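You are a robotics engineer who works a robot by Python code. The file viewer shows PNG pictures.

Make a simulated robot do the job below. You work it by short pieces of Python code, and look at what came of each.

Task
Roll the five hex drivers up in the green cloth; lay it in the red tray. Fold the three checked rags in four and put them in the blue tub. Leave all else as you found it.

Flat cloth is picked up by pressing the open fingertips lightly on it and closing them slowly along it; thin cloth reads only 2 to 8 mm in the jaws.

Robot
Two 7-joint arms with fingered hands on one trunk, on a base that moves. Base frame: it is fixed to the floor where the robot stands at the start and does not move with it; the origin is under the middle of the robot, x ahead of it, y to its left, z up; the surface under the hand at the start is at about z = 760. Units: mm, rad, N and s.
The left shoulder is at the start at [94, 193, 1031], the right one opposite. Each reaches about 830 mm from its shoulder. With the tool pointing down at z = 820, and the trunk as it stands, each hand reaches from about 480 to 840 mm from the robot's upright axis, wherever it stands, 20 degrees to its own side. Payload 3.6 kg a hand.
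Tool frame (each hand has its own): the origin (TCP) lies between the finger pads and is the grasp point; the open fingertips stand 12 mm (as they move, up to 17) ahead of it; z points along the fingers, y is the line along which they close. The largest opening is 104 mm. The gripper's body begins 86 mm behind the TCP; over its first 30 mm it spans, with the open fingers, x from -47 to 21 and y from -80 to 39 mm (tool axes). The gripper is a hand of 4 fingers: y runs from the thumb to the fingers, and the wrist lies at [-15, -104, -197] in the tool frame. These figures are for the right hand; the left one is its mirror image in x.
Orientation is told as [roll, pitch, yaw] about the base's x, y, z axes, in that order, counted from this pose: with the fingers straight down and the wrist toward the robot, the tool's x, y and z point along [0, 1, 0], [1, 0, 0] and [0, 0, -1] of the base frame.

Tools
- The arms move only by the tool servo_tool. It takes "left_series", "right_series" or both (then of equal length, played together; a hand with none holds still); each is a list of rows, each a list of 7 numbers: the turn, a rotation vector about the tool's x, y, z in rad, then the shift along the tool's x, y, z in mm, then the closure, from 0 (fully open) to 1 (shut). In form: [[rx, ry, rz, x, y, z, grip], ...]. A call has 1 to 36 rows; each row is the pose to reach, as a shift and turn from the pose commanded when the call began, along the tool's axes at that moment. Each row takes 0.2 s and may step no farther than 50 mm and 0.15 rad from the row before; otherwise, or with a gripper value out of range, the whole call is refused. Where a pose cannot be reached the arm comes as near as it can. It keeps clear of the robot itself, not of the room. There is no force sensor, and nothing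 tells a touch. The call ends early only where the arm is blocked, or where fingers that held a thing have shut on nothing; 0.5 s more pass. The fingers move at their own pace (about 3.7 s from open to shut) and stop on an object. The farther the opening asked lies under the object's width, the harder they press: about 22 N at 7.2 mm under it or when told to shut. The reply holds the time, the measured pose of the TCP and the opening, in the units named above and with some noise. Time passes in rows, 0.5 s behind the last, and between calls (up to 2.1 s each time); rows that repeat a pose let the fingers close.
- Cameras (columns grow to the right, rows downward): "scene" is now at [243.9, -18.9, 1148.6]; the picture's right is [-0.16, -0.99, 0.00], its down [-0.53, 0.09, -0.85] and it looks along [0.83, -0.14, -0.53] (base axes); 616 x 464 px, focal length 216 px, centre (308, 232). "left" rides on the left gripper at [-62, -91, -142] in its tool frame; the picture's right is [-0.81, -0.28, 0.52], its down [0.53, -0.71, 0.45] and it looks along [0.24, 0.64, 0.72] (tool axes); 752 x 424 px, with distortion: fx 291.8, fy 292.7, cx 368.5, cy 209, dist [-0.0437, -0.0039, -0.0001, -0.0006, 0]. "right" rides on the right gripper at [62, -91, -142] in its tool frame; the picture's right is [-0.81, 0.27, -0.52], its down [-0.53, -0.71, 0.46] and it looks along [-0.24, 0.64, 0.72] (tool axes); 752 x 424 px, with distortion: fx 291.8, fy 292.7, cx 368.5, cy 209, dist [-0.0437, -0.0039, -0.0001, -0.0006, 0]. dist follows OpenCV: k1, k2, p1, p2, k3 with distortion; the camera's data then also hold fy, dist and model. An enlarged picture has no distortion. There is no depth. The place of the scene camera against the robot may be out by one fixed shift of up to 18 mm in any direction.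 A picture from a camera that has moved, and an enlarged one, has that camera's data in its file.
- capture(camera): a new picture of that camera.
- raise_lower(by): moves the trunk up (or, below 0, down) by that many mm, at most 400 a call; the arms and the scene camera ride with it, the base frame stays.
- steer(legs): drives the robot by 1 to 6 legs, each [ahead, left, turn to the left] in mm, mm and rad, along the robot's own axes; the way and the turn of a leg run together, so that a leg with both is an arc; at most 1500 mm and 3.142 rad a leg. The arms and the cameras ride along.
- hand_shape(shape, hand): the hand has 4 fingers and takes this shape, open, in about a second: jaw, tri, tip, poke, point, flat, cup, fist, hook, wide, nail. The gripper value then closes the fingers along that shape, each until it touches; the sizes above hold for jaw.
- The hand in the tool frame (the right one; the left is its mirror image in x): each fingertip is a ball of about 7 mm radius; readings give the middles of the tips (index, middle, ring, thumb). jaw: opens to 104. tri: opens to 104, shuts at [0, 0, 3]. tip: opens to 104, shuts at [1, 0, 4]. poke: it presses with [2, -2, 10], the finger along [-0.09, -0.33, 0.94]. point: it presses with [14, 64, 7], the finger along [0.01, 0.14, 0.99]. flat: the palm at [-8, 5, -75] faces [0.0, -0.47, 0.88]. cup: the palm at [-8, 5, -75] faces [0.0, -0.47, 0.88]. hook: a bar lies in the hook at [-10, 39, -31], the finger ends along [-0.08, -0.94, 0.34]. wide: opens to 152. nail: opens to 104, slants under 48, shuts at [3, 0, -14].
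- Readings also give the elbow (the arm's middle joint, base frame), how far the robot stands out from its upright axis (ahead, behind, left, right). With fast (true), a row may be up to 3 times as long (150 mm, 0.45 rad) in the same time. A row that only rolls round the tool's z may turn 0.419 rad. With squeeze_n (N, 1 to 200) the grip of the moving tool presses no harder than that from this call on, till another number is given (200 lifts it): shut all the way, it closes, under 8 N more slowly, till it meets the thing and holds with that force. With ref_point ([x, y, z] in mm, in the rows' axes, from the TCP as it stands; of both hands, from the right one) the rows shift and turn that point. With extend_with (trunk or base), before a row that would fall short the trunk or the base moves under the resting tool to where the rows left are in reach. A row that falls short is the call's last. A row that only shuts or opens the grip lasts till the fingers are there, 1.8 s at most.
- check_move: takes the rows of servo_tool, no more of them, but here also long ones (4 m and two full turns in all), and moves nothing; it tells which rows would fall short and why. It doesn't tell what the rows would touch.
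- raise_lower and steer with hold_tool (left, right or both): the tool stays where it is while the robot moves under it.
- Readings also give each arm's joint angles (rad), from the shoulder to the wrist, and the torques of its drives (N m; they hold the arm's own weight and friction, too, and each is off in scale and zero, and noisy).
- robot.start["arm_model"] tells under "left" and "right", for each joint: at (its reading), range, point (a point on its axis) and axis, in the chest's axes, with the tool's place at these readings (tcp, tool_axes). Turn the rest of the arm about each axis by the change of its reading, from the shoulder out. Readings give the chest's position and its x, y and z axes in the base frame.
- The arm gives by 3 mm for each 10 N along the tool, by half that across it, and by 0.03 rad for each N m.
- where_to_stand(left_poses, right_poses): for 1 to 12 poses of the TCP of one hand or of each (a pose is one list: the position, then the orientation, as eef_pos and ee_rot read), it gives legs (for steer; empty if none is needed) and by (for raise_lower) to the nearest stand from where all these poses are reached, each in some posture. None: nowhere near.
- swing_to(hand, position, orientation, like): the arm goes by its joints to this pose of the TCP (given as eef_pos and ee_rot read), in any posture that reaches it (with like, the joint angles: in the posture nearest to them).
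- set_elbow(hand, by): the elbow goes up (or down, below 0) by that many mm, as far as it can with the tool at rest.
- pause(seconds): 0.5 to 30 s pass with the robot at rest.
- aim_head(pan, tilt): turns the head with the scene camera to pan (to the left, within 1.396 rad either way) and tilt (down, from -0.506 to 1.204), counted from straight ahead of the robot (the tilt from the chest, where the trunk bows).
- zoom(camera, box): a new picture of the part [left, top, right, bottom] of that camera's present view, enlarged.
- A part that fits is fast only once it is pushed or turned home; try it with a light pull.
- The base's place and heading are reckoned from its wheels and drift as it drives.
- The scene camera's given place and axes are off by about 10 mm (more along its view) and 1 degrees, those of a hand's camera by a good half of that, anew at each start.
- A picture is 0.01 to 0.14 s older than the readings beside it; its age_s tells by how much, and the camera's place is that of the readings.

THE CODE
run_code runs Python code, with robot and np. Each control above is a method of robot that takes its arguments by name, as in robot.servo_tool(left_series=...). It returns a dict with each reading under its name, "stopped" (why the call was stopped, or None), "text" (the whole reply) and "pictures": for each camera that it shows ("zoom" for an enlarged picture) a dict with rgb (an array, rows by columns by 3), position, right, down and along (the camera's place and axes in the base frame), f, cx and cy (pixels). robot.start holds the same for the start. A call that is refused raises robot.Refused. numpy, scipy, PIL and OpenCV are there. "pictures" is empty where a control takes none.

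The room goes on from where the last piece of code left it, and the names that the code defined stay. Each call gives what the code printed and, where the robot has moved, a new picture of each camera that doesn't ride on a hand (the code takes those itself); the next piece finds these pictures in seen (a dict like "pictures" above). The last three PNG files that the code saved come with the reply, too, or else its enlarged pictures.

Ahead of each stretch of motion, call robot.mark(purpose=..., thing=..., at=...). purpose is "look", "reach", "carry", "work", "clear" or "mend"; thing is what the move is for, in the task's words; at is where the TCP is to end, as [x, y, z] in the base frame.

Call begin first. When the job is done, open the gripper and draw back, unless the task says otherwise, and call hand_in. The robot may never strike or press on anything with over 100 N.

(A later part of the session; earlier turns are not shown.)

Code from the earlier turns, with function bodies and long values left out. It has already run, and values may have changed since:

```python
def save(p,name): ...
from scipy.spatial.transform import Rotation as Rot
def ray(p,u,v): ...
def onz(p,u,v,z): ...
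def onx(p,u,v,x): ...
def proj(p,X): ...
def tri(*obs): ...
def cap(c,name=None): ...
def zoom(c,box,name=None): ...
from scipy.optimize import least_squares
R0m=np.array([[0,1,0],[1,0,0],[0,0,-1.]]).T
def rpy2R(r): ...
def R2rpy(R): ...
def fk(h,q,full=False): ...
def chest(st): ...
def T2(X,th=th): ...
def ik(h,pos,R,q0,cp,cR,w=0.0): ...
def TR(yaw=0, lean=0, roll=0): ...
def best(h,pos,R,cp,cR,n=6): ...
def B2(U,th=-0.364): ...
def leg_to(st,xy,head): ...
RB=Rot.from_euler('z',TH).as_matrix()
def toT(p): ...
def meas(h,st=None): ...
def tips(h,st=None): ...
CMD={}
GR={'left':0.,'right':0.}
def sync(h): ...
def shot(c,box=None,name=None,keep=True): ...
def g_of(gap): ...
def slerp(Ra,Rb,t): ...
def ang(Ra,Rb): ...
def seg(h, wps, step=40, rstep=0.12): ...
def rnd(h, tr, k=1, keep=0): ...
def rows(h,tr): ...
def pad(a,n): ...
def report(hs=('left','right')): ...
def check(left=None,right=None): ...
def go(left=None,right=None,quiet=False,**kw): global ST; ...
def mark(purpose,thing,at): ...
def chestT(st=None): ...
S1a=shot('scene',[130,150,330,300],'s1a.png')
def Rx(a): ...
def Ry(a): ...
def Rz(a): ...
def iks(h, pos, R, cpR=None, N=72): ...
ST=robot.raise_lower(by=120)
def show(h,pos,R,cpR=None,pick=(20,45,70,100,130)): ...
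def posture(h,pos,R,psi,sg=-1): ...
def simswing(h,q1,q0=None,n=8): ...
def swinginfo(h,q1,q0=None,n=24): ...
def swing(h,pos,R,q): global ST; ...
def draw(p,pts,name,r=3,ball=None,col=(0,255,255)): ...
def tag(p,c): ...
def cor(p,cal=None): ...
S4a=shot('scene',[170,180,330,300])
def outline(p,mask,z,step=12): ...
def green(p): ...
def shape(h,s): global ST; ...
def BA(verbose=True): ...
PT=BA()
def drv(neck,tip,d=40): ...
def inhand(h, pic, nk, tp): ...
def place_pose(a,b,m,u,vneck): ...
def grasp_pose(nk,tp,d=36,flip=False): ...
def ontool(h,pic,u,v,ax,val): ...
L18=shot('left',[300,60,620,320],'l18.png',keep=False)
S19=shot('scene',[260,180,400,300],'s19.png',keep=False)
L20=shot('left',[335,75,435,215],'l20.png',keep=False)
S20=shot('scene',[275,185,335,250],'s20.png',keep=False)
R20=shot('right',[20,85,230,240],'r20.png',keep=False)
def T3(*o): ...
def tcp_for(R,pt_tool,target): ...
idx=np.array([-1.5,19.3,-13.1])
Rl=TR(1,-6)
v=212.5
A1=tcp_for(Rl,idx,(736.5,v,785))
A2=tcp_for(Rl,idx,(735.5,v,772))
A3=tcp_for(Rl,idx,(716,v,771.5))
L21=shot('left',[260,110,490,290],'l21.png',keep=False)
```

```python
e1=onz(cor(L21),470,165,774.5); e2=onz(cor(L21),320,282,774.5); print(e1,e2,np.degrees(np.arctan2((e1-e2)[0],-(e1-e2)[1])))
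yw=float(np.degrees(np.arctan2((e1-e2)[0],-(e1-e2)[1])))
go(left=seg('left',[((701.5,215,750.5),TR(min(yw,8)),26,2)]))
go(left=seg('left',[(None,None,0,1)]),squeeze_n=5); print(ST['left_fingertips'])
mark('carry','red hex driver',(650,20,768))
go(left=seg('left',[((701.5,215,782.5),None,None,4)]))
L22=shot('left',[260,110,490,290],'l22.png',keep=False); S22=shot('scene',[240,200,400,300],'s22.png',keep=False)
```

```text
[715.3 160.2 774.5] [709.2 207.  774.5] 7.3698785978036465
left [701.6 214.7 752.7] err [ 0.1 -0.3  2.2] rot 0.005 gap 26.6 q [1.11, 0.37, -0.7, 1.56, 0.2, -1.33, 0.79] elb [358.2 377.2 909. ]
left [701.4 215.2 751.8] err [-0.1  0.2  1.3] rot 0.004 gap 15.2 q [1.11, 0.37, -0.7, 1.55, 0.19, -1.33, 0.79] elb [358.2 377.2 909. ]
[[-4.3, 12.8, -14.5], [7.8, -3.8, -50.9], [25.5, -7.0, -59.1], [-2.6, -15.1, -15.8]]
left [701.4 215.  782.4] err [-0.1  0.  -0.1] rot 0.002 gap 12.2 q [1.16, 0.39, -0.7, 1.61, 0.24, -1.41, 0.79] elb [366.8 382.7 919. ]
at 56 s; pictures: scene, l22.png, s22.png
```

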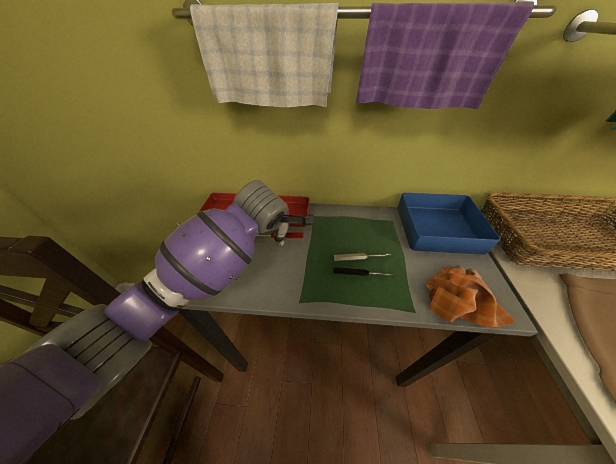

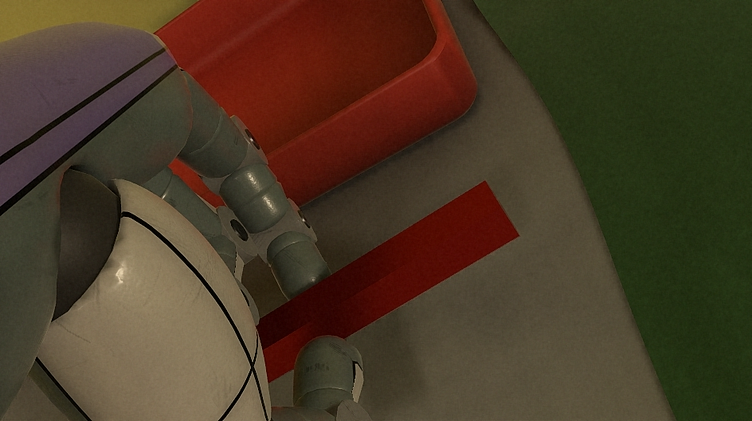

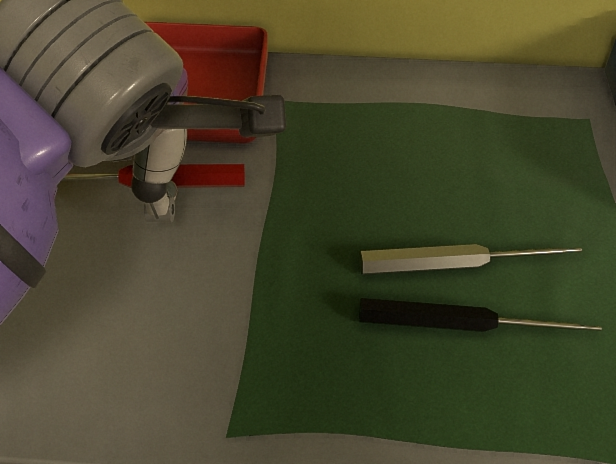

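```python
a=onz(cor(S22),120,177,797.8); b=onz(cor(S22),245,175,798.5); print(a,b,np.degrees(np.arctan2((b-a)[0],-(b-a)[1])))
dy=float(np.degrees(np.arctan2((b-a)[0],-(b-a)[1])))-min(yw,8); R=TR(2.5-dy)
P=tcp_for(R,(-3.4,-1.1,-15.3),(649,18.5,783.8)); print(P)
mark('carry','red hex driver',P)
go(left=rnd('left',seg('left',[((697,195,795),None,None,1),((P[0]+5,P[1]+20,795),R,None,5),((P[0],P[1],780),None,None,1),(P,None,None,2)]),keep=1))
go(left=seg('left',[(None,None,22,1),(None,None,24,1),(P+[0,0,12],None,34,2),(P+[0,0,26],None,46,2)]));print(ST['left_fingertips'])
L23=shot('left',[260,110,560,350],'l23.png',keep=False)
```

```text
[697.2 244.1 797.8] [706.  158.6 798.5] 5.880659574510035
[649.9  22.  768.5]
left [649.9  22.  768.7] err [0.1 0.1 0.2] rot 0.004 gap 12.6 q [1.18, 0.0, -0.94, 1.48, -0.02, -1.52, 0.99] elb [377.8 258.4 907. ]
left [649.7  21.4 795. ] err [-0.2 -0.6  0.5] rot 0.001 gap 45.1 q [1.2, -0.01, -0.92, 1.53, -0.0, -1.59, 0.97] elb [383.8 256.5 912. ]
[[-1.0, 30.4, -14.0], [9.1, -4.5, -47.4], [25.1, -7.8, -56.4], [-0.7, -30.8, -14.7]]
at 61 s; pictures: scene, l23.png
```

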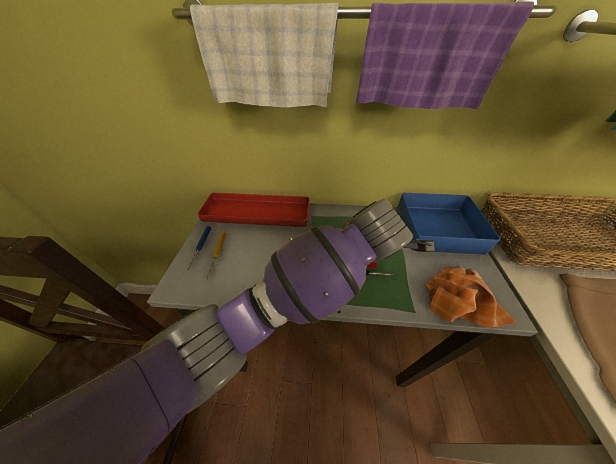

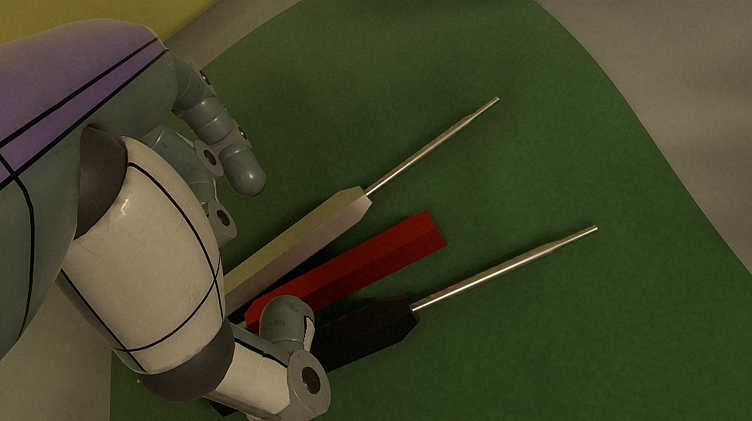

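```python
for n,(u,v) in dict(wn=(366,194),wt=(499,98),kn=(412,309),kt=(597,228),rend=(437,228)).items(): print(n,onz(cor(L23),u,v,769.5))
mark('work','hex drivers',(648,27,776))
go(left=seg('left',[((648,27,790),TR(1),70,5)]));print(ST['left_fingertips'])
```

```text
wn [674.7  -8.7 769.5]
wt [684.8 -72.  769.5]
kn [623.   -9.3 769.5]
kt [622.5 -73.4 769.5]
rend [646.6 -29.  769.5]
left [648.   27.6 789.8] err [ 0.   0.6 -0.2] rot 0.002 gap 69.6 q [1.19, 0.03, -0.92, 1.56, 0.03, -1.56, 0.93] elb [380.9 267.1 909. ]
[[0.0, 42.8, 1.4], [9.1, -4.5, -47.4], [25.1, -7.8, -56.4], [0.3, -42.9, 2.4]]
at 62 s; pictures: scene
```

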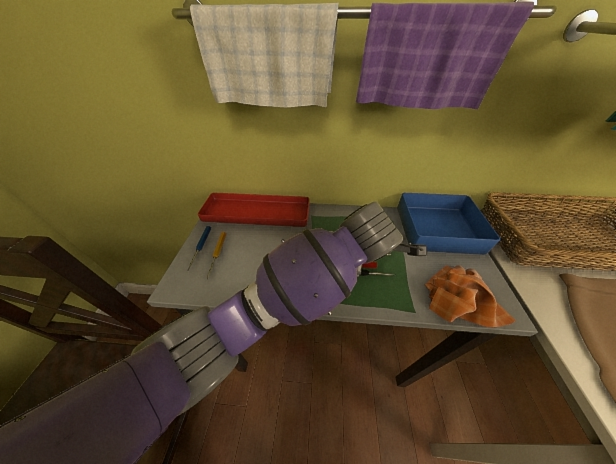

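```python
go(left=seg('left',[((646.5,27,773.5),TR(1),62,3)]));print(ST['left_fingertips'],tips('left')[[0,3]])
```

```text
left [646.   27.3 773.4] err [-0.5  0.3 -0.1] rot 0.002 gap 64.8 q [1.16, 0.03, -0.92, 1.54, 0.01, -1.52, 0.94] elb [375.5 267.2 904. ]
[[0.2, 37.1, -0.9], [9.1, -4.5, -47.4], [25.7, -6.9, -55.0], [-0.1, -37.9, -0.5]] [[683.1  28.1 774.3]
 [608.1  26.5 773.9]]
at 63 s; pictures: scene
```

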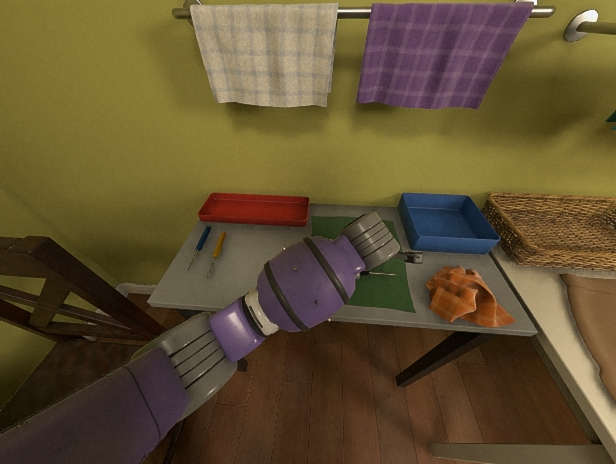

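```python
W=[((646,27,z),None,g,1) for z,g in [(770.8,62),(770,58),(767,54),(763,50),(759.5,46),(757.5,43),(757.2,43),(757.2,43)]]
go(left=seg('left',W),squeeze_n=3);print(ST['left_fingertips'],tips('left')[[0,3]])
L24=shot('left',[260,110,560,350],'l24.png',keep=False)
```

```text
left [646.   26.6 757.6] err [ 0.  -0.4  0.4] rot 0.002 gap 43.7 q [1.16, 0.04, -0.95, 1.5, 0.0, -1.48, 0.96] elb [372.9 268.3 903. ]
[[-1.1, 28.6, -14.1], [9.1, -4.5, -47.4], [25.7, -6.9, -55.0], [-1.2, -29.6, -13.8]] [[674.7  26.  771.7]
 [616.5  24.9 771.4]]
at 66 s; pictures: scene, l24.png
```

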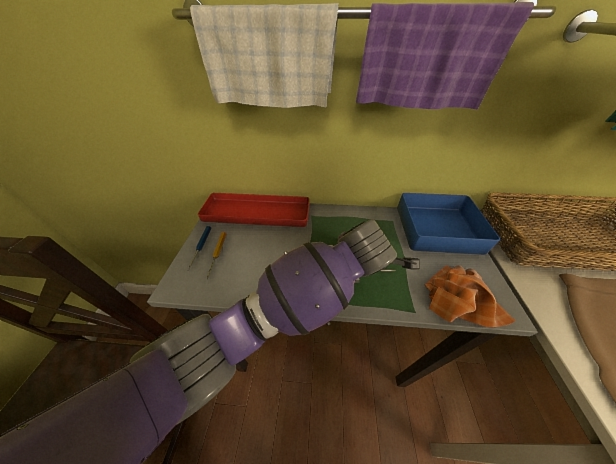

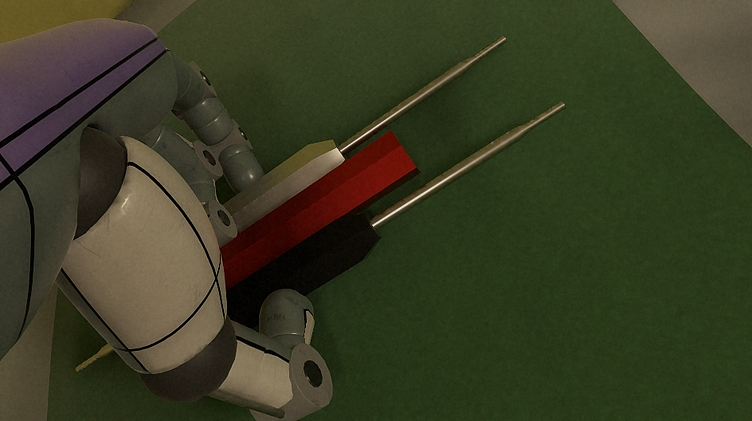

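```python
print('thumb IP',ontool('left',L24,313,373,0,-12))
for n,(u,v) in dict(wn=(341,151),wt=(505,39),kn=(373,224),kt=(564,104),rend=(404,151)).items(): print(n,onz(cor(L24),u,v,769.3))
yn=PT['yneck']; yt=np.array([571.3,378.3,768]); xy,R,yw=grasp_pose(yn,yt,flip=True); print(xy,yw)
tr=seg('left',[((646,27,757.5),None,48,1),((646,27,772),None,48,1),((648,50,795),TR(3),44,1)])
CM=CMD['left'];GM=GR['left']; CMD['left']=tr[-1][:2]; GR['left']=tr[-1][2]
tr+=seg('left',[((xy[0],xy[1]-8,800),R,24,13),((xy[0],xy[1]-1,785),R,24,1)]); CMD['left']=CM; GR['left']=GM
tr=rnd('left',tr); check(left=tr)
mark('reach','yellow hex driver',(*xy,750.5))
go(left=tr)
L25=shot('left',[220,90,560,400],'l25.png',keep=False); S25=shot('scene',[170,200,410,320],'s25.png',keep=False)
```

```text
thumb IP [-12.  -53.1 -30.7]
wn [664.6 -11.  769.3]
wt [667.5 -74.9 769.3]
kn [632.6 -10.8 769.3]
kt [635.3 -74.5 769.3]
rend [650.4 -29.9 769.3]
[668.  385.9] 94.04775452804483
17 rows: every row is in reach
left fingertips at the last pose, as now bent (base frame): [[770.0, 149.0, 799.0], [751.0, 121.0, 832.0], [735.0, 122.0, 840.0], [755.0, 94.0, 800.0]]
left [667.6 385.  785.1] err [-0.4  0.   0.1] rot 0.005 gap 22.9 q [1.16, 0.12, -0.17, 1.3, -0.49, -1.97, 1.52] elb [381.8 312.4 912. ]
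at 70 s; pictures: scene, l25.png, s25.png
```

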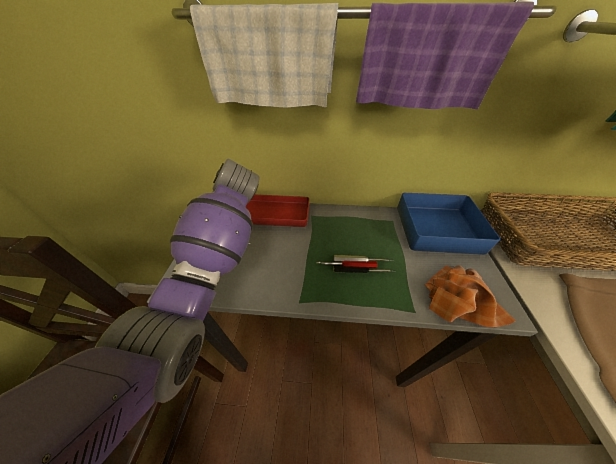

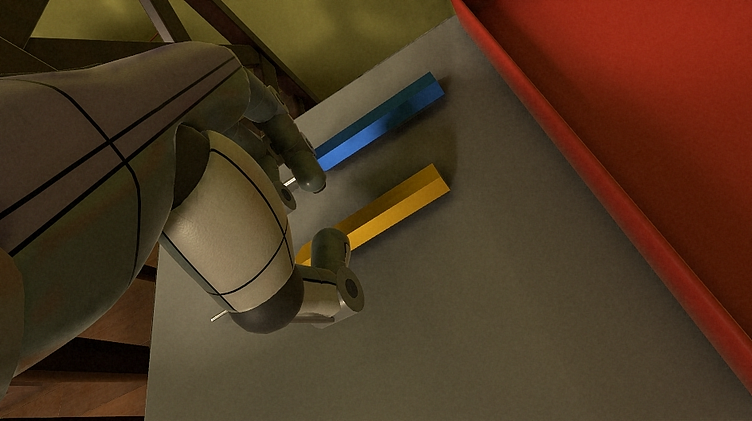

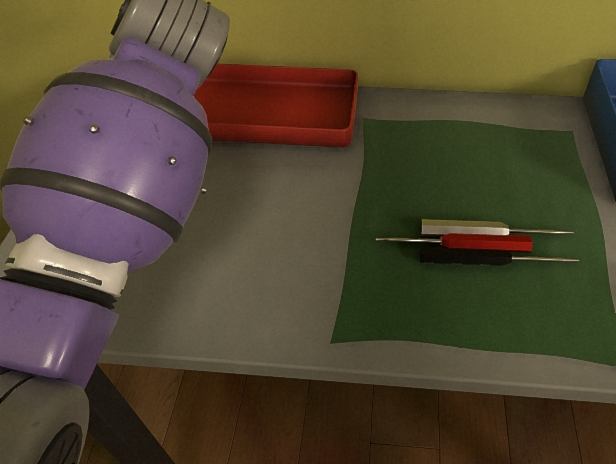

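```python
t_=onz(cor(L25),212,319,767.6); e_=onz(cor(L25),442,178,767.6); print(t_,e_)
d_=(e_-t_)/np.linalg.norm(e_-t_); xy,R,yw=grasp_pose(t_+d_*64,t_,flip=True); print(xy,yw)
go(left=seg('left',[((*xy,762),R,24,2),((*xy,750.5),None,24,2)]))
go(left=seg('left',[(None,None,0,1)]),squeeze_n=5); print(ST['left_fingertips'])
mark('carry','yellow hex driver',(656,22,769))
go(left=seg('left',[((*xy,782.5),None,None,4)]))
L26=shot('left',[220,90,560,400],'l26.png',keep=False)
```

```text
[568.8 376.7 767.6] [719.3 389.7 767.6]
[665.4 385.8] 94.94563082214972
left [665.1 387.  752.6] err [-0.3  1.2  2.1] rot 0.003 gap 23.7 q [1.13, 0.1, -0.16, 1.23, -0.49, -1.89, 1.58] elb [374.7 308.6 905. ]
left [665.2 386.9 752.3] err [-0.2  1.1  1.8] rot 0.005 gap 14.8 q [1.13, 0.1, -0.16, 1.24, -0.49, -1.89, 1.58] elb [374.7 308.6 905. ]
[[-3.9, 12.9, -13.8], [9.3, -3.9, -52.3], [25.4, -7.1, -60.2], [-2.2, -14.9, -14.4]]
left [664.9 385.5 782.7] err [-0.5 -0.4  0.2] rot 0.002 gap 12.9 q [1.15, 0.11, -0.16, 1.31, -0.5, -1.97, 1.52] elb [380.3 310.7 910. ]
at 74 s; pictures: scene, l26.png
```

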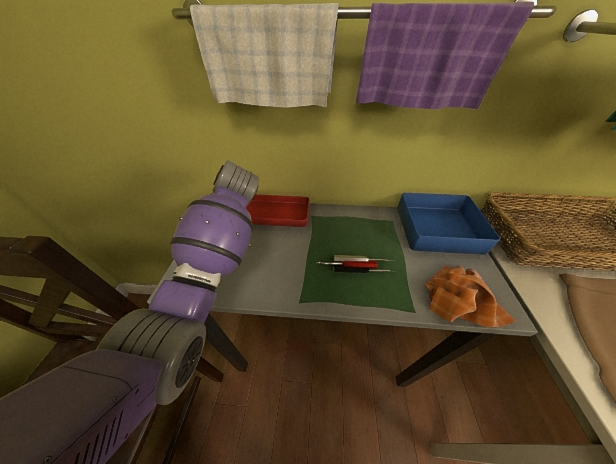

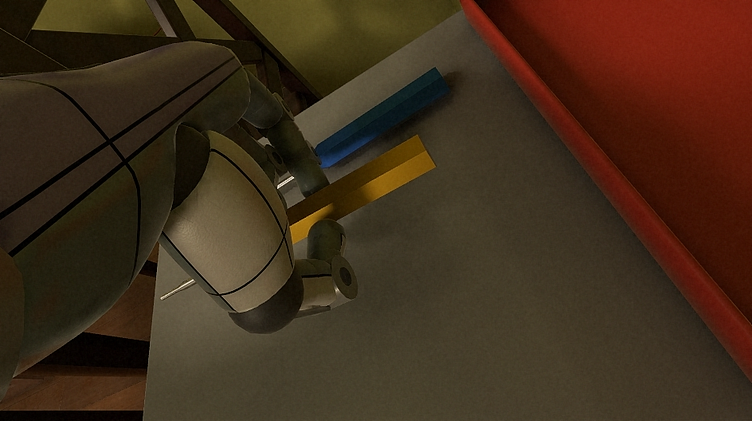

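```python
def inhand2(h,pic,end,tp):
    p,R=meas(h); T=np.array(ST[h+'_fingertips']); m=(T[0]+T[3])/2+[0,0,-0.8]
    q=cor(pic); o,d1=ray(q,*end); _,d2=ray(q,*tp); o=R.T@(o-p); d1=R.T@d1; d2=R.T@d2
    def f(x):
        a=o+d1*x[0]; b=o+d2*x[1]; e=(a-b)/np.linalg.norm(a-b); return np.r_[(np.linalg.norm(a-b)-150.5)*0.5,np.cross(m-a,e),(a[2]-b[2])*0.15]
    x=least_squares(f,[(m[2]-o[2])/d1[2],(m[2]-o[2])/d2[2]]).x; a=o+d1*x[0]; b=o+d2*x[1]; e=(a-b)/np.linalg.norm(a-b)
    dy=-np.degrees(np.arctan(e[1]/e[0]))
    print('end',a,'tip',b,'pinch',m,'yaw vs tool',dy.round(1),'tilt',np.degrees(np.arcsin(e[2])).round(1)); return dy,m,a
dy,m,e_=inhand2('left',L26,(427,151),(161,299))
R=TR(2.5-dy); P=tcp_for(R,m,(656.3,19,785.5)); print(P,R@(e_-m))
tr=rnd('left',seg('left',[((665,380,800),None,None,1),((P[0],P[1]+15,805),R,None,13),((P[0],P[1],790),None,None,1),((P[0],P[1],777),None,None,1)]),keep=1)
go(left=tr)
L27=shot('left',[260,110,560,350],'l27.png',keep=False)
```

```text
end [-54.6  -3.1 -13.7] tip [ 96.1   3.  -17.9] pinch [ -3.1  -1.2 -15. ] yaw vs tool -2.3 tilt 1.6
[657.2  22.2 770.5] [  2.4 -51.5  -1.2]
left [657.   22.6 776.6] err [-0.2  0.3 -0.4] rot 0.002 gap 11.5 q [1.21, 0.0, -0.94, 1.47, 0.0, -1.53, 1.01] elb [385.3 258.1 913. ]
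at 77 s; pictures: scene, l27.png
```

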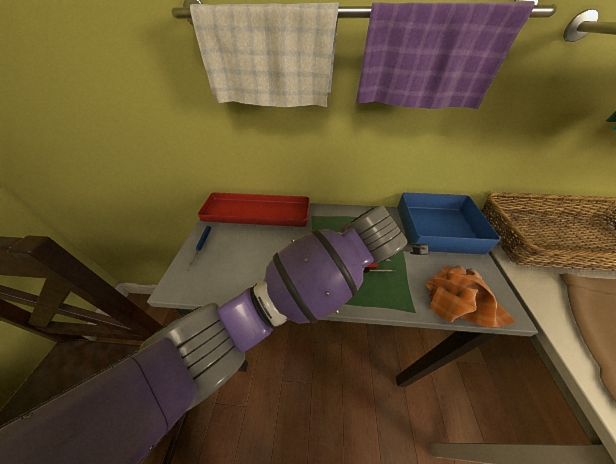

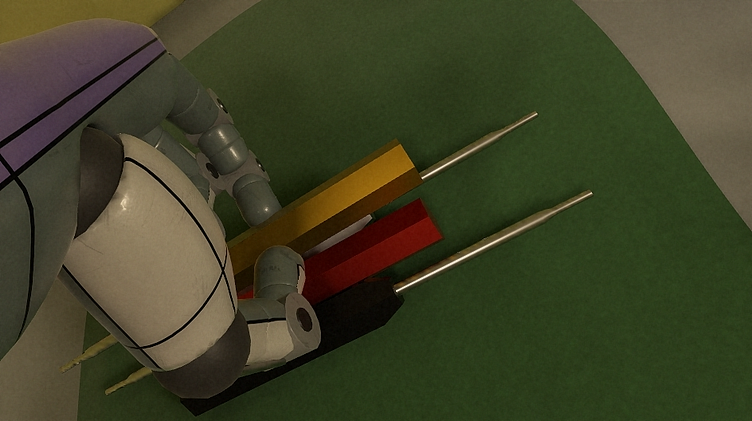

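```python
W_={n:onz(cor(L27),u,v,769) for n,(u,v) in dict(wt=(537,114),kn=(397,291),kt=(592,193),rend=(432,219),rt=(106,392)).items()}; print(W_)
dy,m,e_=inhand2('left',L27,(410,161),(62,370))
d=W_['rend']-W_['rt']; ry=np.degrees(np.arctan2(d[0],-d[1])); ur=W_['rt'][0]+d[0]*(19-W_['rt'][1])/d[1]; print(ry,ur)
R=TR(ry-dy); P=tcp_for(R,m,(ur+8,19,784.5)); print(P)
go(left=seg('left',[(P,R,None,2)]))
mark('clear','yellow hex driver',P+[0,30,35])
go(left=seg('left',[(None,None,20,1),(None,None,21,1),(P+[0,2,16],None,22,1),(P+[3,30,34],TR(8),24,1)]))
L28=shot('left',[260,60,600,340],'l28.png',keep=False)
bn=onz(cor(L26),293,178,767.6); be=onz(cor(L26),443,78,767.6); print(bn,be,PT['bneck'],PT['btip'])
```

```text
{'wt': array([667.3, -75.2, 769. ]), 'kn': array([631.5, -10.5, 769. ]), 'kt': array([634.6, -74.7, 769. ]), 'rend': array([649.3, -30.1, 769. ]), 'rt': array([642.7, 120.8, 769. ])}
end [-56.7  -1.9 -12.6] tip [ 94.3  -2.8 -17.7] pinch [ -3.3  -1.2 -14.9] yaw vs tool 0.3 tilt 1.9
2.5209153695863167 647.1690202013161
[656.3  22.3 769.6]
left [656.3  21.9 770. ] err [ 0.  -0.5  0.4] rot 0.003 gap 11.5 q [1.2, 0.01, -0.95, 1.47, 0.02, -1.49, 0.98] elb [383.6 262.8 911. ]
left [658.6  52.6 803.4] err [-0.7  0.3 -0.2] rot 0.005 gap 24.1 q [1.21, 0.05, -0.88, 1.58, 0.02, -1.63, 0.99] elb [387.5 275.  914. ]
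[636.1 436.2 767.6] [739.6 444.8 767.6] [653.8 437.8 768.6] [591.  433.5 768.5]
at 80 s; pictures: scene, l28.png
```

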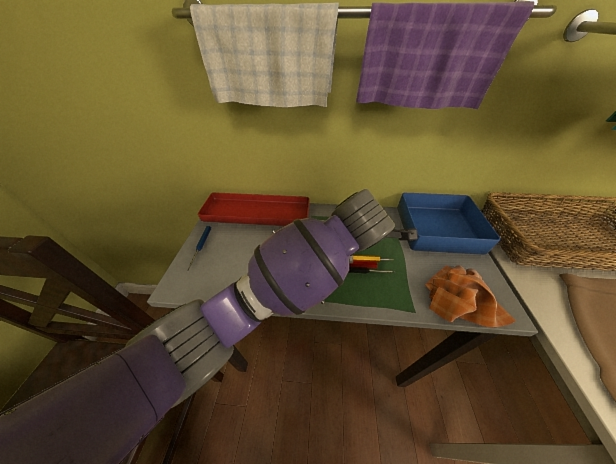

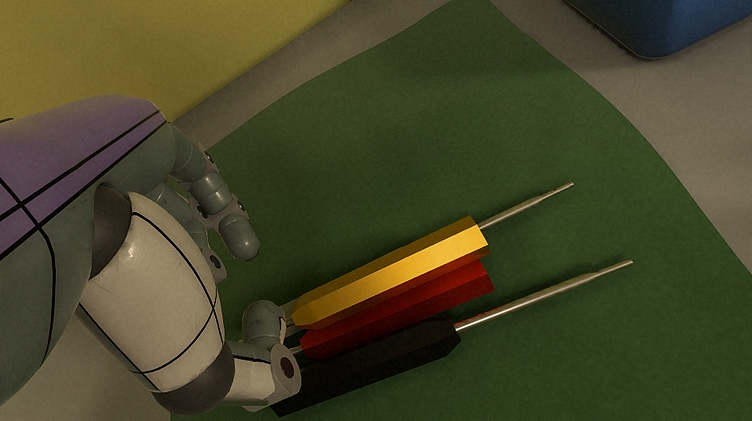

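```python
xy,R,yw=grasp_pose(np.array([653.9,437.7,768]),np.array([590.1,432.6,768]),flip=True); print(xy,yw)
mark('reach','blue hex driver',(*xy,750.5))
tr=rnd('left',seg('left',[((xy[0],xy[1]-12,797),R,25,13),((*xy,778),None,25,1),((*xy,761),None,25,1),((*xy,750.5),None,25,2)]),keep=2); check(left=tr)
if go(left=tr):
    go(left=seg('left',[(None,None,0,1)]),squeeze_n=5); print(ST['left_fingertips'])
    mark('carry','blue hex driver',(640,22,783))
    go(left=seg('left',[((*xy,782.5),None,None,4)]))
L29=shot('left',[220,90,560,400],'l29.png',keep=False); S29=shot('scene',[300,235,410,300],'s29.png',keep=False)
```

```text
[686.7 441.1] 94.57035187418944
17 rows: every row is in reach
left fingertips at the last pose, as now bent (base frame): [[807.0, 185.0, 765.0], [789.0, 167.0, 798.0], [773.0, 168.0, 806.0], [795.0, 148.0, 766.0]]
left [686.2 441.7 752.6] err [-0.5  0.6  2.1] rot 0.004 gap 24.4 q [1.24, 0.31, -0.35, 1.08, -0.18, -1.82, 1.67] elb [393.1 367.  936. ]
left [686.2 442.  752.3] err [-0.5  0.8  1.8] rot 0.003 gap 14.4 q [1.24, 0.31, -0.35, 1.08, -0.18, -1.82, 1.67] elb [392.2 366.6 936. ]
[[-3.4, 12.3, -15.4], [8.8, -2.9, -51.0], [24.5, -6.7, -59.4], [-1.6, -14.5, -16.0]]
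left [687.2 441.1 783.3] err [0.4 0.  0.8] rot 0.004 gap 11.8 q [1.26, 0.32, -0.34, 1.15, -0.18, -1.9, 1.63] elb [395.8 371.2 941. ]
at 87 s; pictures: scene, l29.png, s29.png
```

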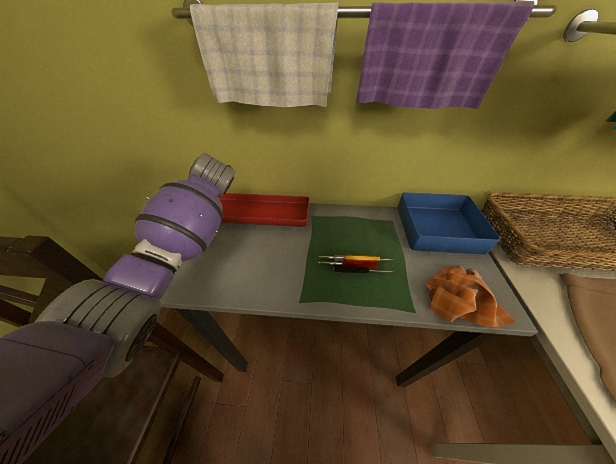

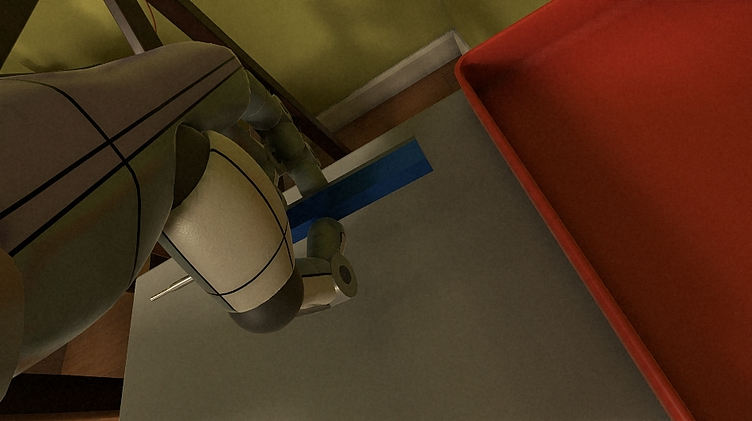

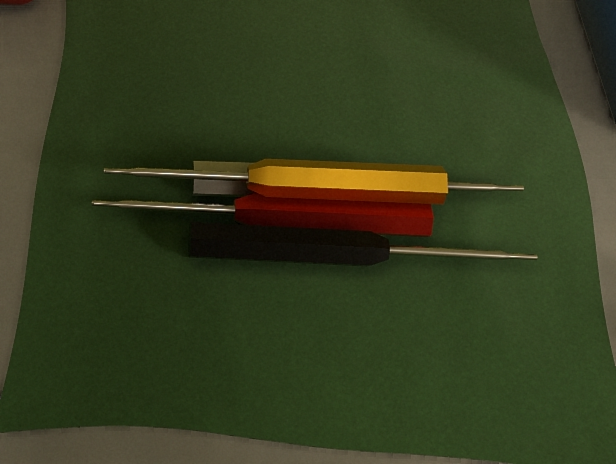

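```python
dy,m,e_=inhand2('left',L29,(424,154),(150,299))
for n,(u,v,z) in dict(yn=(248,175,781.5),yt=(104,171,781.5),rn=(236,208,769),kn=(390,250,769)).items(): print(n,onz(cor(S29),u,v,z))
R=TR(2.5,-25)@Rot.from_rotvec([0,0,np.radians(dy)]).as_matrix(); print(R@(e_-m))
P=tcp_for(R,m,(639,19,792)); print(P)
tr=rnd('left',seg('left',[((686,435,800),None,None,1),((P[0],P[1]+15,812),R,None,14),((P[0],P[1],797),None,None,1),(P+[0,0,6],None,None,1)]),keep=1); check(left=tr)
go(left=tr)
L30=shot('left',[260,110,560,350],'l30.png',keep=False)
```

```text
end [-52.9  -2.7 -12.2] tip [ 98.2   3.1 -22.7] pinch [ -3.   -1.  -15.2] yaw vs tool -2.2 tilt 4.0
yn [655.1  51.1 781.5]
yt [651.6 115.3 781.5]
rn [645.7  55.2 769. ]
kn [629.2 -11.3 769. ]
[  3.6 -49.8  -2.6]
[646.1  22.3 778.6]
17 rows: every row is in reach
left fingertips at the last pose, as now bent (base frame): [[616.0, -213.0, 802.0], [589.0, -192.0, 835.0], [588.0, -175.0, 840.0], [593.0, -206.0, 792.0]]
left [645.8  22.7 784.8] err [-0.2  0.4  0.2] rot 0.004 gap 11.8 q [1.11, 0.12, -1.2, 1.66, -0.44, -1.43, 1.31] elb [357.9 293.7 891. ]
at 90 s; pictures: scene, l30.png
```

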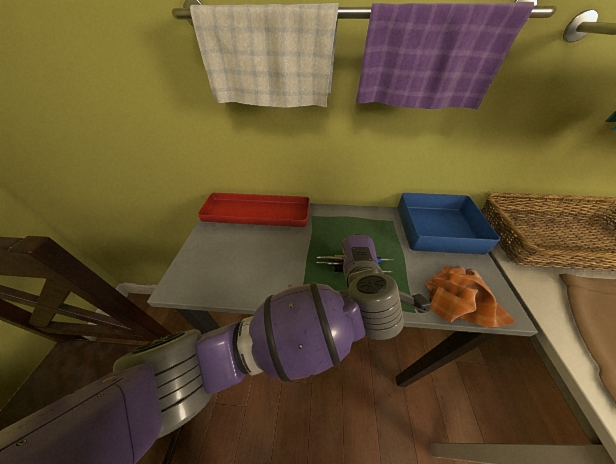

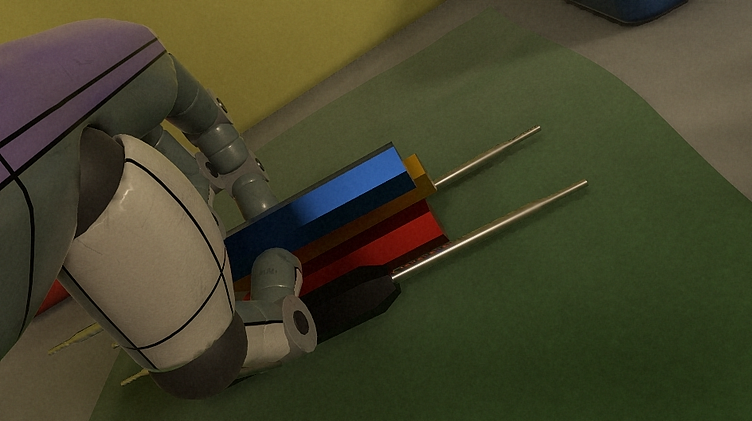

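```python
dy,m,e_=inhand2('left',L30,(405,165),(49,351))
R=TR(2.5,-25)@Rot.from_rotvec([0,0,np.radians(dy)]).as_matrix(); P=tcp_for(R,m,(638.5,19,792.5)); print(P)
go(left=seg('left',[(P,R,None,2)]))
mark('clear','blue hex driver',(570,130,830))
go(left=rnd('left',seg('left',[(None,None,19,1),(None,None,20,1),(P+[-4,0,16],None,22,1),(P+[-15,20,40],None,24,1),((570,130,830),TR(-20,-5),30,4)])))
S31=shot('scene',[295,215,425,320],'s31.png',keep=False);L31=shot('left',name='l31.png',keep=False)
```

```text
end [-54.4  -2.6 -12.8] tip [ 96.6   4.8 -21.9] pinch [ -2.7  -0.9 -15. ] yaw vs tool -2.8 tilt 3.5
[645.5  22.  779.3]
left [645.5  21.8 778.8] err [ 0.1 -0.2 -0.5] rot 0.005 gap 11.8 q [1.11, 0.12, -1.2, 1.64, -0.45, -1.42, 1.32] elb [355.8 290.7 889. ]
left [569.3 129.9 830.7] err [-0.7 -0.1  0.7] rot 0.004 gap 29.2 q [1.17, 0.61, -1.0, 2.19, 0.37, -1.42, 0.83] elb [349.2 440.2 939. ]
at 94 s; pictures: scene, s31.png, l31.png
```

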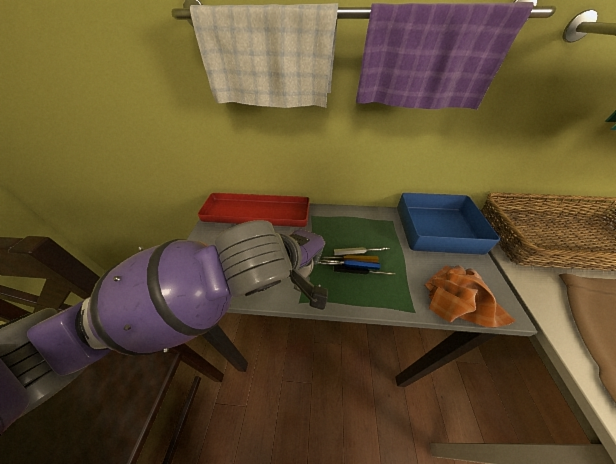

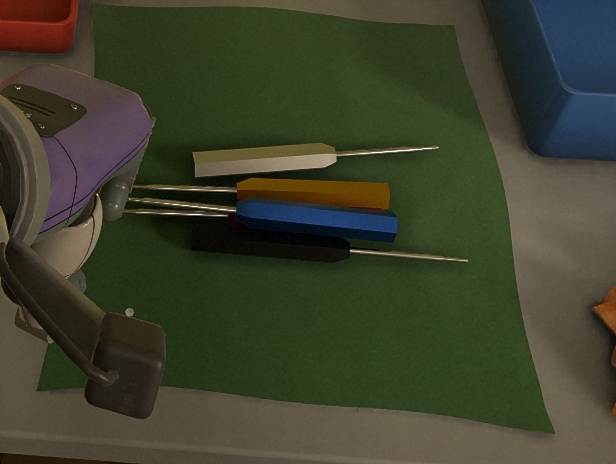

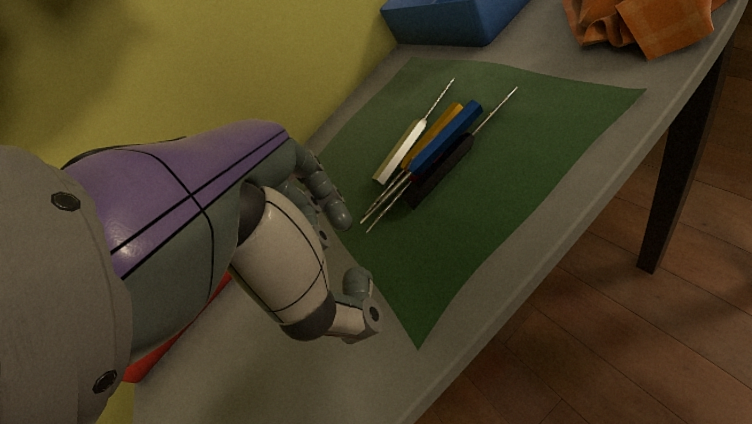

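```python
L32=shot('left',[350,65,530,245],'l32.png',keep=False); R32=shot('right',[110,215,230,315],'r32.png',keep=False)
q=cor(S31)
for n,(u,v,z) in dict(wn=(336,155,769),wt=(438,148,769),wend=(193,164,769),kn=(350,252,769),kt=(468,260,769),kend=(191,240,769),yn=(237,189,769),yend=(389,196,769),bn=(237,211,781),bend=(397,228,781),cFL=(36,390,762),cFR=(554,433,762),cBL=(92,4,762),cBR=(454,26,762)).items(): print(n,onz(q,u,v,z))
```

```text
wn [694.6  -9.8 769. ]
wt [705.6 -71.7 769. ]
wend [680.1  75.7 769. ]
kn [625.7 -11.  769. ]
kt [626.3 -74.7 769. ]
kend [625.8  76.3 769. ]
yn [663.7  50.  769. ]
yend [666.5 -37.5 769. ]
bn [639.1  51.9 781. ]
bend [635.5 -35.  781. ]
cFL [533.9 152.3 762. ]
cFR [ 534.6 -100.3  762. ]
cBL [825.1 148.  762. ]
cBR [ 824.2 -104.   762. ]
at 94 s; pictures: l32.png, r32.png
```

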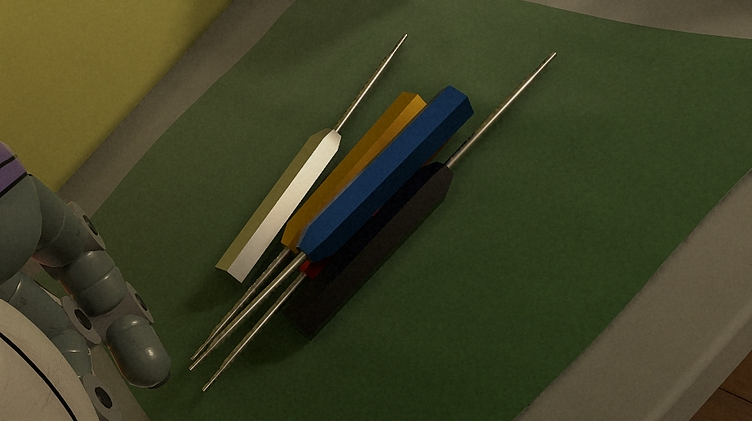

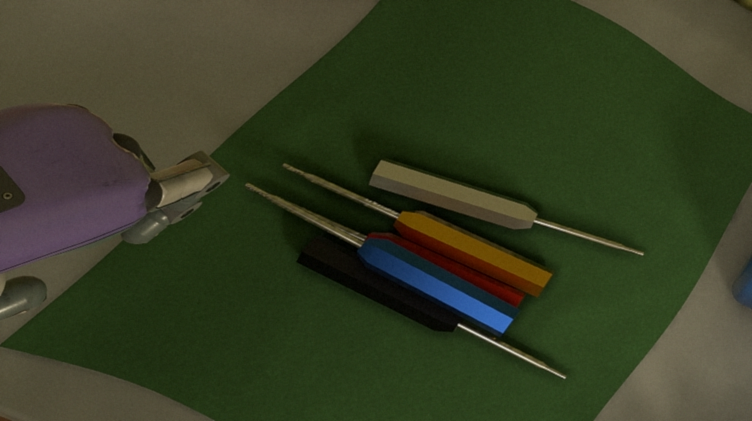

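```python
mark('work','hex drivers',(657.5,22,775.5))
shape('left','tri')
go(left=rnd('left',seg('left',[((655,30,815),TR(2),90,4),((657.5,22,795),None,88,1),((657.5,22,782),None,86,1),((657.5,22,775.3),None,84,1)]),keep=1)); print(ST['left_fingertips'])
W=[(None,None,g,1) for g in (80,76,72,68,64,60,57,54,51,48,45,45)]
go(left=seg('left',W),squeeze_n=8);print(ST['left_fingertips'])
L33=shot('left',[260,110,560,350],'l33.png',keep=False); R33=shot('right',[110,215,230,315],'r33.png',keep=False)
```

```text
tri 96.2 [[-7.8, 56.7, 3.7], [9.5, 54.2, 3.5], [25.3, -6.3, -54.9], [-2.1, -59.6, 1.9]]
left [657.7  22.1 775.2] err [ 0.2  0.1 -0.1] rot 0.003 gap 86.2 q [1.3, 0.07, -1.07, 1.47, 0.14, -1.49, 1.08] elb [402.6 277.5 929.9]
[[-9.0, 53.6, 5.2], [9.1, 48.1, 4.5], [25.1, -6.8, -56.1], [-0.5, -46.3, 4.1]]
left [657.4  22.3 775.6] err [-0.1  0.3  0.3] rot 0.004 gap 59.2 q [1.3, 0.07, -1.07, 1.47, 0.14, -1.49, 1.08] elb [402.6 277.5 929.9]
[[-7.7, 38.8, 3.9], [8.9, 38.5, 4.3], [24.3, -5.4, -62.4], [0.3, -35.6, 2.7]]
at 121 s; pictures: scene, l33.png, r33.png
```

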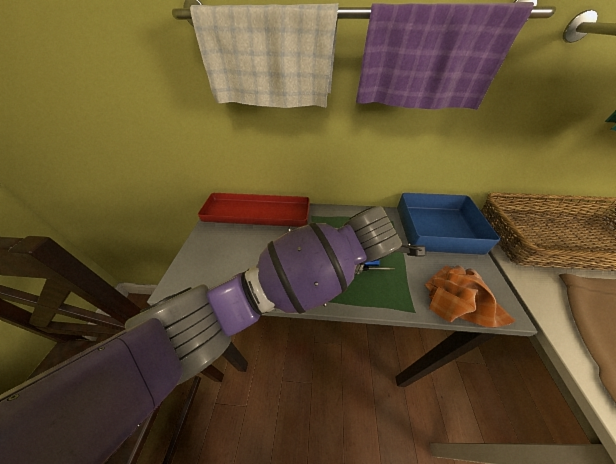

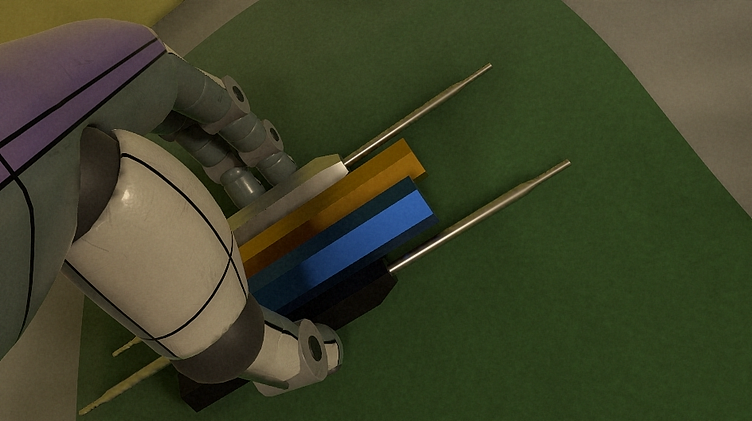

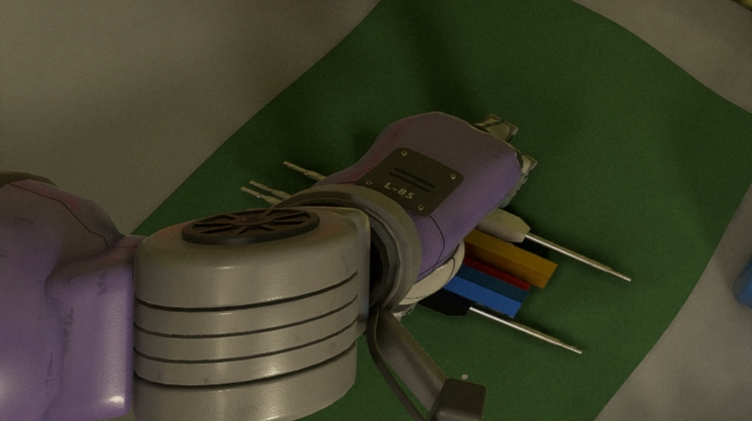

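```python
def TT(yaw=0,tilt=0,side=0):
    # yaw first, then tilt about the table's v axis (>0: wrist away from the robot), then about u (>0: wrist to the right)
    return Rx(np.radians(side))@Ry(np.radians(tilt))@Rz(np.radians(yaw))@R0m
def rngs(h,pos,R,du=0,dv=0,dz=0):
    cp,cR=chestT(); o=[x for x in iks(h,pos,R,(cp+[du,dv,dz],cR),N=36) if x[1][5]<0 and x[1][1]<1.57 and 0<=x[0]<=130 and x[2]>0.05]
    return (o[0][0],o[-1][0]) if o else None
print(RB.T@np.r_[ST['robot x, y, heading'][:2],0])
for du,dv in [(0,0),(70,-65),(110,-65),(150,-65)]:
    print(du,dv)
    for n,u,z,tl in [('near',548,772,-45),('near',548,772,-25),('mid',630,850,-10),('end',700,775,20),('end',700,775,35),('far',818,772,0),('far',818,772,-15),('end2',590,775,-50)]:
        print('  ',n,tl,[rngs('left',(u,120,z),TT(-y,tl),du,dv) for y in (90,65)],[rngs('right',(u,-72,z),TT(y,tl),du,dv) for y in (90,65)])
```

```text
[96.3 89.4  0. ]
0 0
   near -45 [(0, 120), (0, 120)] [(0, 120), (0, 120)]
   near -25 [(0, 130), (0, 120)] [(0, 120), (0, 120)]
   mid -10 [(0, 130), (0, 130)] [(10, 130), (0, 120)]
   end 20 [None, (0, 120)] [None, (0, 120)]
   end 35 [None, None] [None, None]
   far 0 [None, None] [None, None]
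   far -15 [None, (0, 120)] [None, (0, 110)]
   end2 -50 [(0, 120), (0, 120)] [(0, 120), (0, 130)]
70 -65
   near -45 [(0, 120), (0, 120)] [(0, 120), (0, 120)]
   near -25 [(0, 120), (0, 120)] [(0, 120), (0, 120)]
   mid -10 [(10, 120), (0, 120)] [(10, 120), (0, 120)]
   end 20 [(0, 120), (0, 130)] [(0, 120), (0, 130)]
   end 35 [None, (0, 120)] [None, (0, 120)]
   far 0 [None, (0, 120)] [None, (0, 120)]
   far -15 [(0, 120), (0, 120)] [(0, 120), (0, 120)]
   end2 -50 [(0, 120), (0, 120)] [(0, 120), (0, 120)]
110 -65
   near -45 [(0, 120), (0, 120)] [(0, 120), (0, 120)]
   near -25 [(0, 120), (0, 120)] [(0, 120), (0, 120)]
   mid -10 [(20, 120), (0, 120)] [(20, 120), (0, 120)]
   end 20 [(20, 120), (0, 130)] [(20, 120), (0, 130)]
   end 35 [(20, 120), (10, 130)] [(20, 120), (10, 130)]
   far 0 [(0, 120), (0, 130)] [(0, 120), (0, 130)]
   far -15 [(0, 120), (0, 120)] [(0, 120), (0, 120)]
   end2 -50 [(0, 120), (0, 120)] [(0, 120), (0, 120)]
150 -65
   near -45 [None, (0, 120)] [None, (0, 120)]
   near -25 [None, None] [None, None]
   mid -10 [(20, 120), (0, 110)] [(20, 120), (0, 110)]
   end 20 [(20, 120), (10, 130)] [(20, 120), (10, 130)]
   end 35 [(30, 120), (20, 130)] [(30, 120), (20, 130)]
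   far 0 [(0, 120), (0, 130)] [(0, 120), (0, 130)]
   far -15 [(0, 120), (0, 130)] [(0, 120), (0, 130)]
   end2 -50 [(0, 120), (0, 120)] [(0, 120), (0, 120)]
at 121 s; pictures: none, as the robot has not moved
```

```python
mark('clear','hex drivers',(480,200,860))
tr=seg('left',[((657.5,22,776),None,66,1),((657.5,22,778),None,70,1),((657.5,22,795),None,72,1),((650,35,820),None,70,1),((480,200,860),TT(-70,-25),50,11)])
tr=rnd('left',tr); check(left=tr); go(left=tr,squeeze_n=200)
S34=shot('scene',[295,215,425,320],'s34.png',keep=False)
res=[]
for u in (470,520):
  for v in (-40,-120,-200):
    for z in (880,960):
      for yaw,tl in [(70,-25),(90,-30),(40,-25),(70,0)]:
        o=[x for x in iks('right',(u,v,z),TT(yaw,tl),N=18) if x[1][5]<0 and x[1][1]<1.57 and 0<=x[0]<=110 and x[2]>0.05]
        for x in o:
            a=swinginfo('right',x[1],n=12); res.append((a[0],a[1],a[2],(u,v,z),yaw,tl,x[0]))
res.sort(key=lambda r:r[1]); print(len(res))
for r in res[:14]: print(r)
```

```text
15 rows: left hand would fall short: row 15 (row 15: joint 4 at its end (1 is at the shoulder); short by 20.0 mm and 0.105 rad; the last pose is in reach with the trunk moved by 50.0 mm; with extend_with the robot looks for a place from which the rows are in reach)
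left fingertips at the last pose, as now bent (base frame): [[511.0, -23.0, 858.0], [528.0, -22.0, 865.0], [518.0, 32.0, 925.0], [522.0, 50.0, 852.0]]
left [493.9 186.7 856.4] err [ 13.9 -13.3  -3.6] rot 0.1 gap 49.6 q [1.2, 1.14, -1.14, 2.51, 0.52, -0.87, 0.21] elb [ 280.1  554.  1031. ]
135
(713, 143, 962, (520, -200, 960), 40, -25, 90)
(730, 160, 882, (520, -200, 880), 40, -25, 90)
(712, 163, 971, (520, -120, 960), 70, -25, 90)
(712, 165, 888, (470, -200, 880), 40, -25, 90)
(723, 178, 966, (520, -200, 960), 40, -25, 70)
(723, 183, 1002, (470, -200, 960), 70, -25, 90)
(754, 188, 1000, (520, -200, 960), 70, -25, 90)
(685, 190, 961, (520, -40, 960), 90, -30, 110)
(739, 193, 1009, (470, -200, 960), 90, -30, 90)
(723, 196, 910, (470, -120, 880), 90, -30, 90)
(714, 196, 899, (520, -40, 880), 70, -25, 110)
(772, 198, 1008, (520, -200, 960), 90, -30, 90)
(726, 199, 893, (520, -120, 880), 70, -25, 90)
(732, 206, 926, (470, -200, 880), 70, -25, 90)
at 126 s; pictures: scene, s34.png
```

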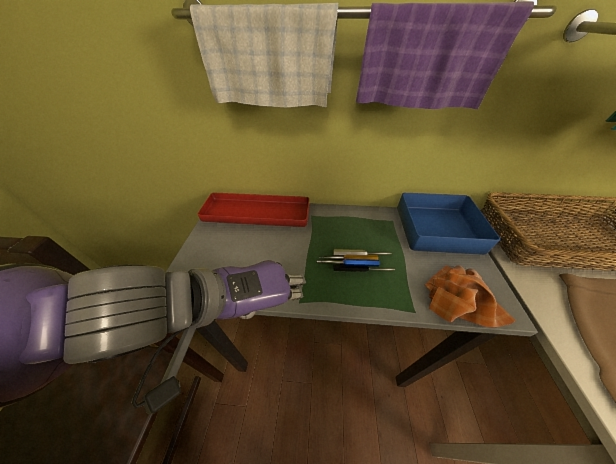

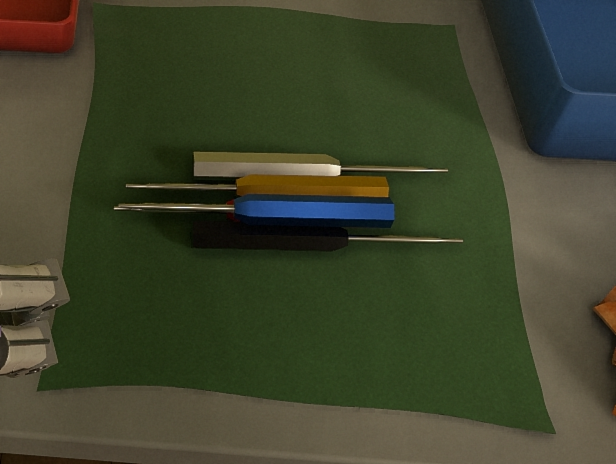

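```python
sync('left')
pos=(520,-120,960);R=TT(70,-25); q1=posture('right',pos,R,90); print(q1,swinginfo('right',q1)); simswing('right',q1)
mark('reach','green cloth',pos)
swing('right',pos,R,q1)
```

```text
[ 0.1  1.5  0.3  2.4  1.5 -0.7  0.5] (712, 163, 971, array([ 251., -256., 1408.]))
0.0 tcp [ 546. -139. 1403.] wrist [ 441. -154. 1600.] elb [ 249. -256. 1408.]
0.12 tcp [ 564.  -78. 1380.] wrist [ 469. -191. 1547.] elb [ 251. -290. 1385.]
0.25 tcp [ 576.  -40. 1390.] wrist [ 489. -222. 1487.] elb [ 251. -321. 1357.]
0.38 tcp [ 602.  -46. 1409.] wrist [ 501. -245. 1422.] elb [ 249. -349. 1325.]
0.5 tcp [ 645.  -92. 1393.] wrist [ 503. -260. 1354.] elb [ 244. -373. 1291.]
0.62 tcp [ 681. -145. 1316.] wrist [ 495. -264. 1287.] elb [ 237. -391. 1254.]
0.75 tcp [ 678. -168. 1189.] wrist [ 477. -259. 1225.] elb [ 227. -405. 1215.]
0.88 tcp [ 615. -145. 1058.] wrist [ 451. -245. 1172.] elb [ 215. -413. 1175.]
1.0 tcp [500. -89. 971.] wrist [ 417. -223. 1130.] elb [ 201. -416. 1135.]
None
right [ 519.3 -119.4  959.2] err [-0.7  0.6 -0.8] rot 0.005 gap 104.0 q [0.3, 2.24, -0.18, 2.41, 1.24, 0.08, -0.04] elb [ 245.3 -351.7 1324. ]
at 130 s; pictures: scene
```

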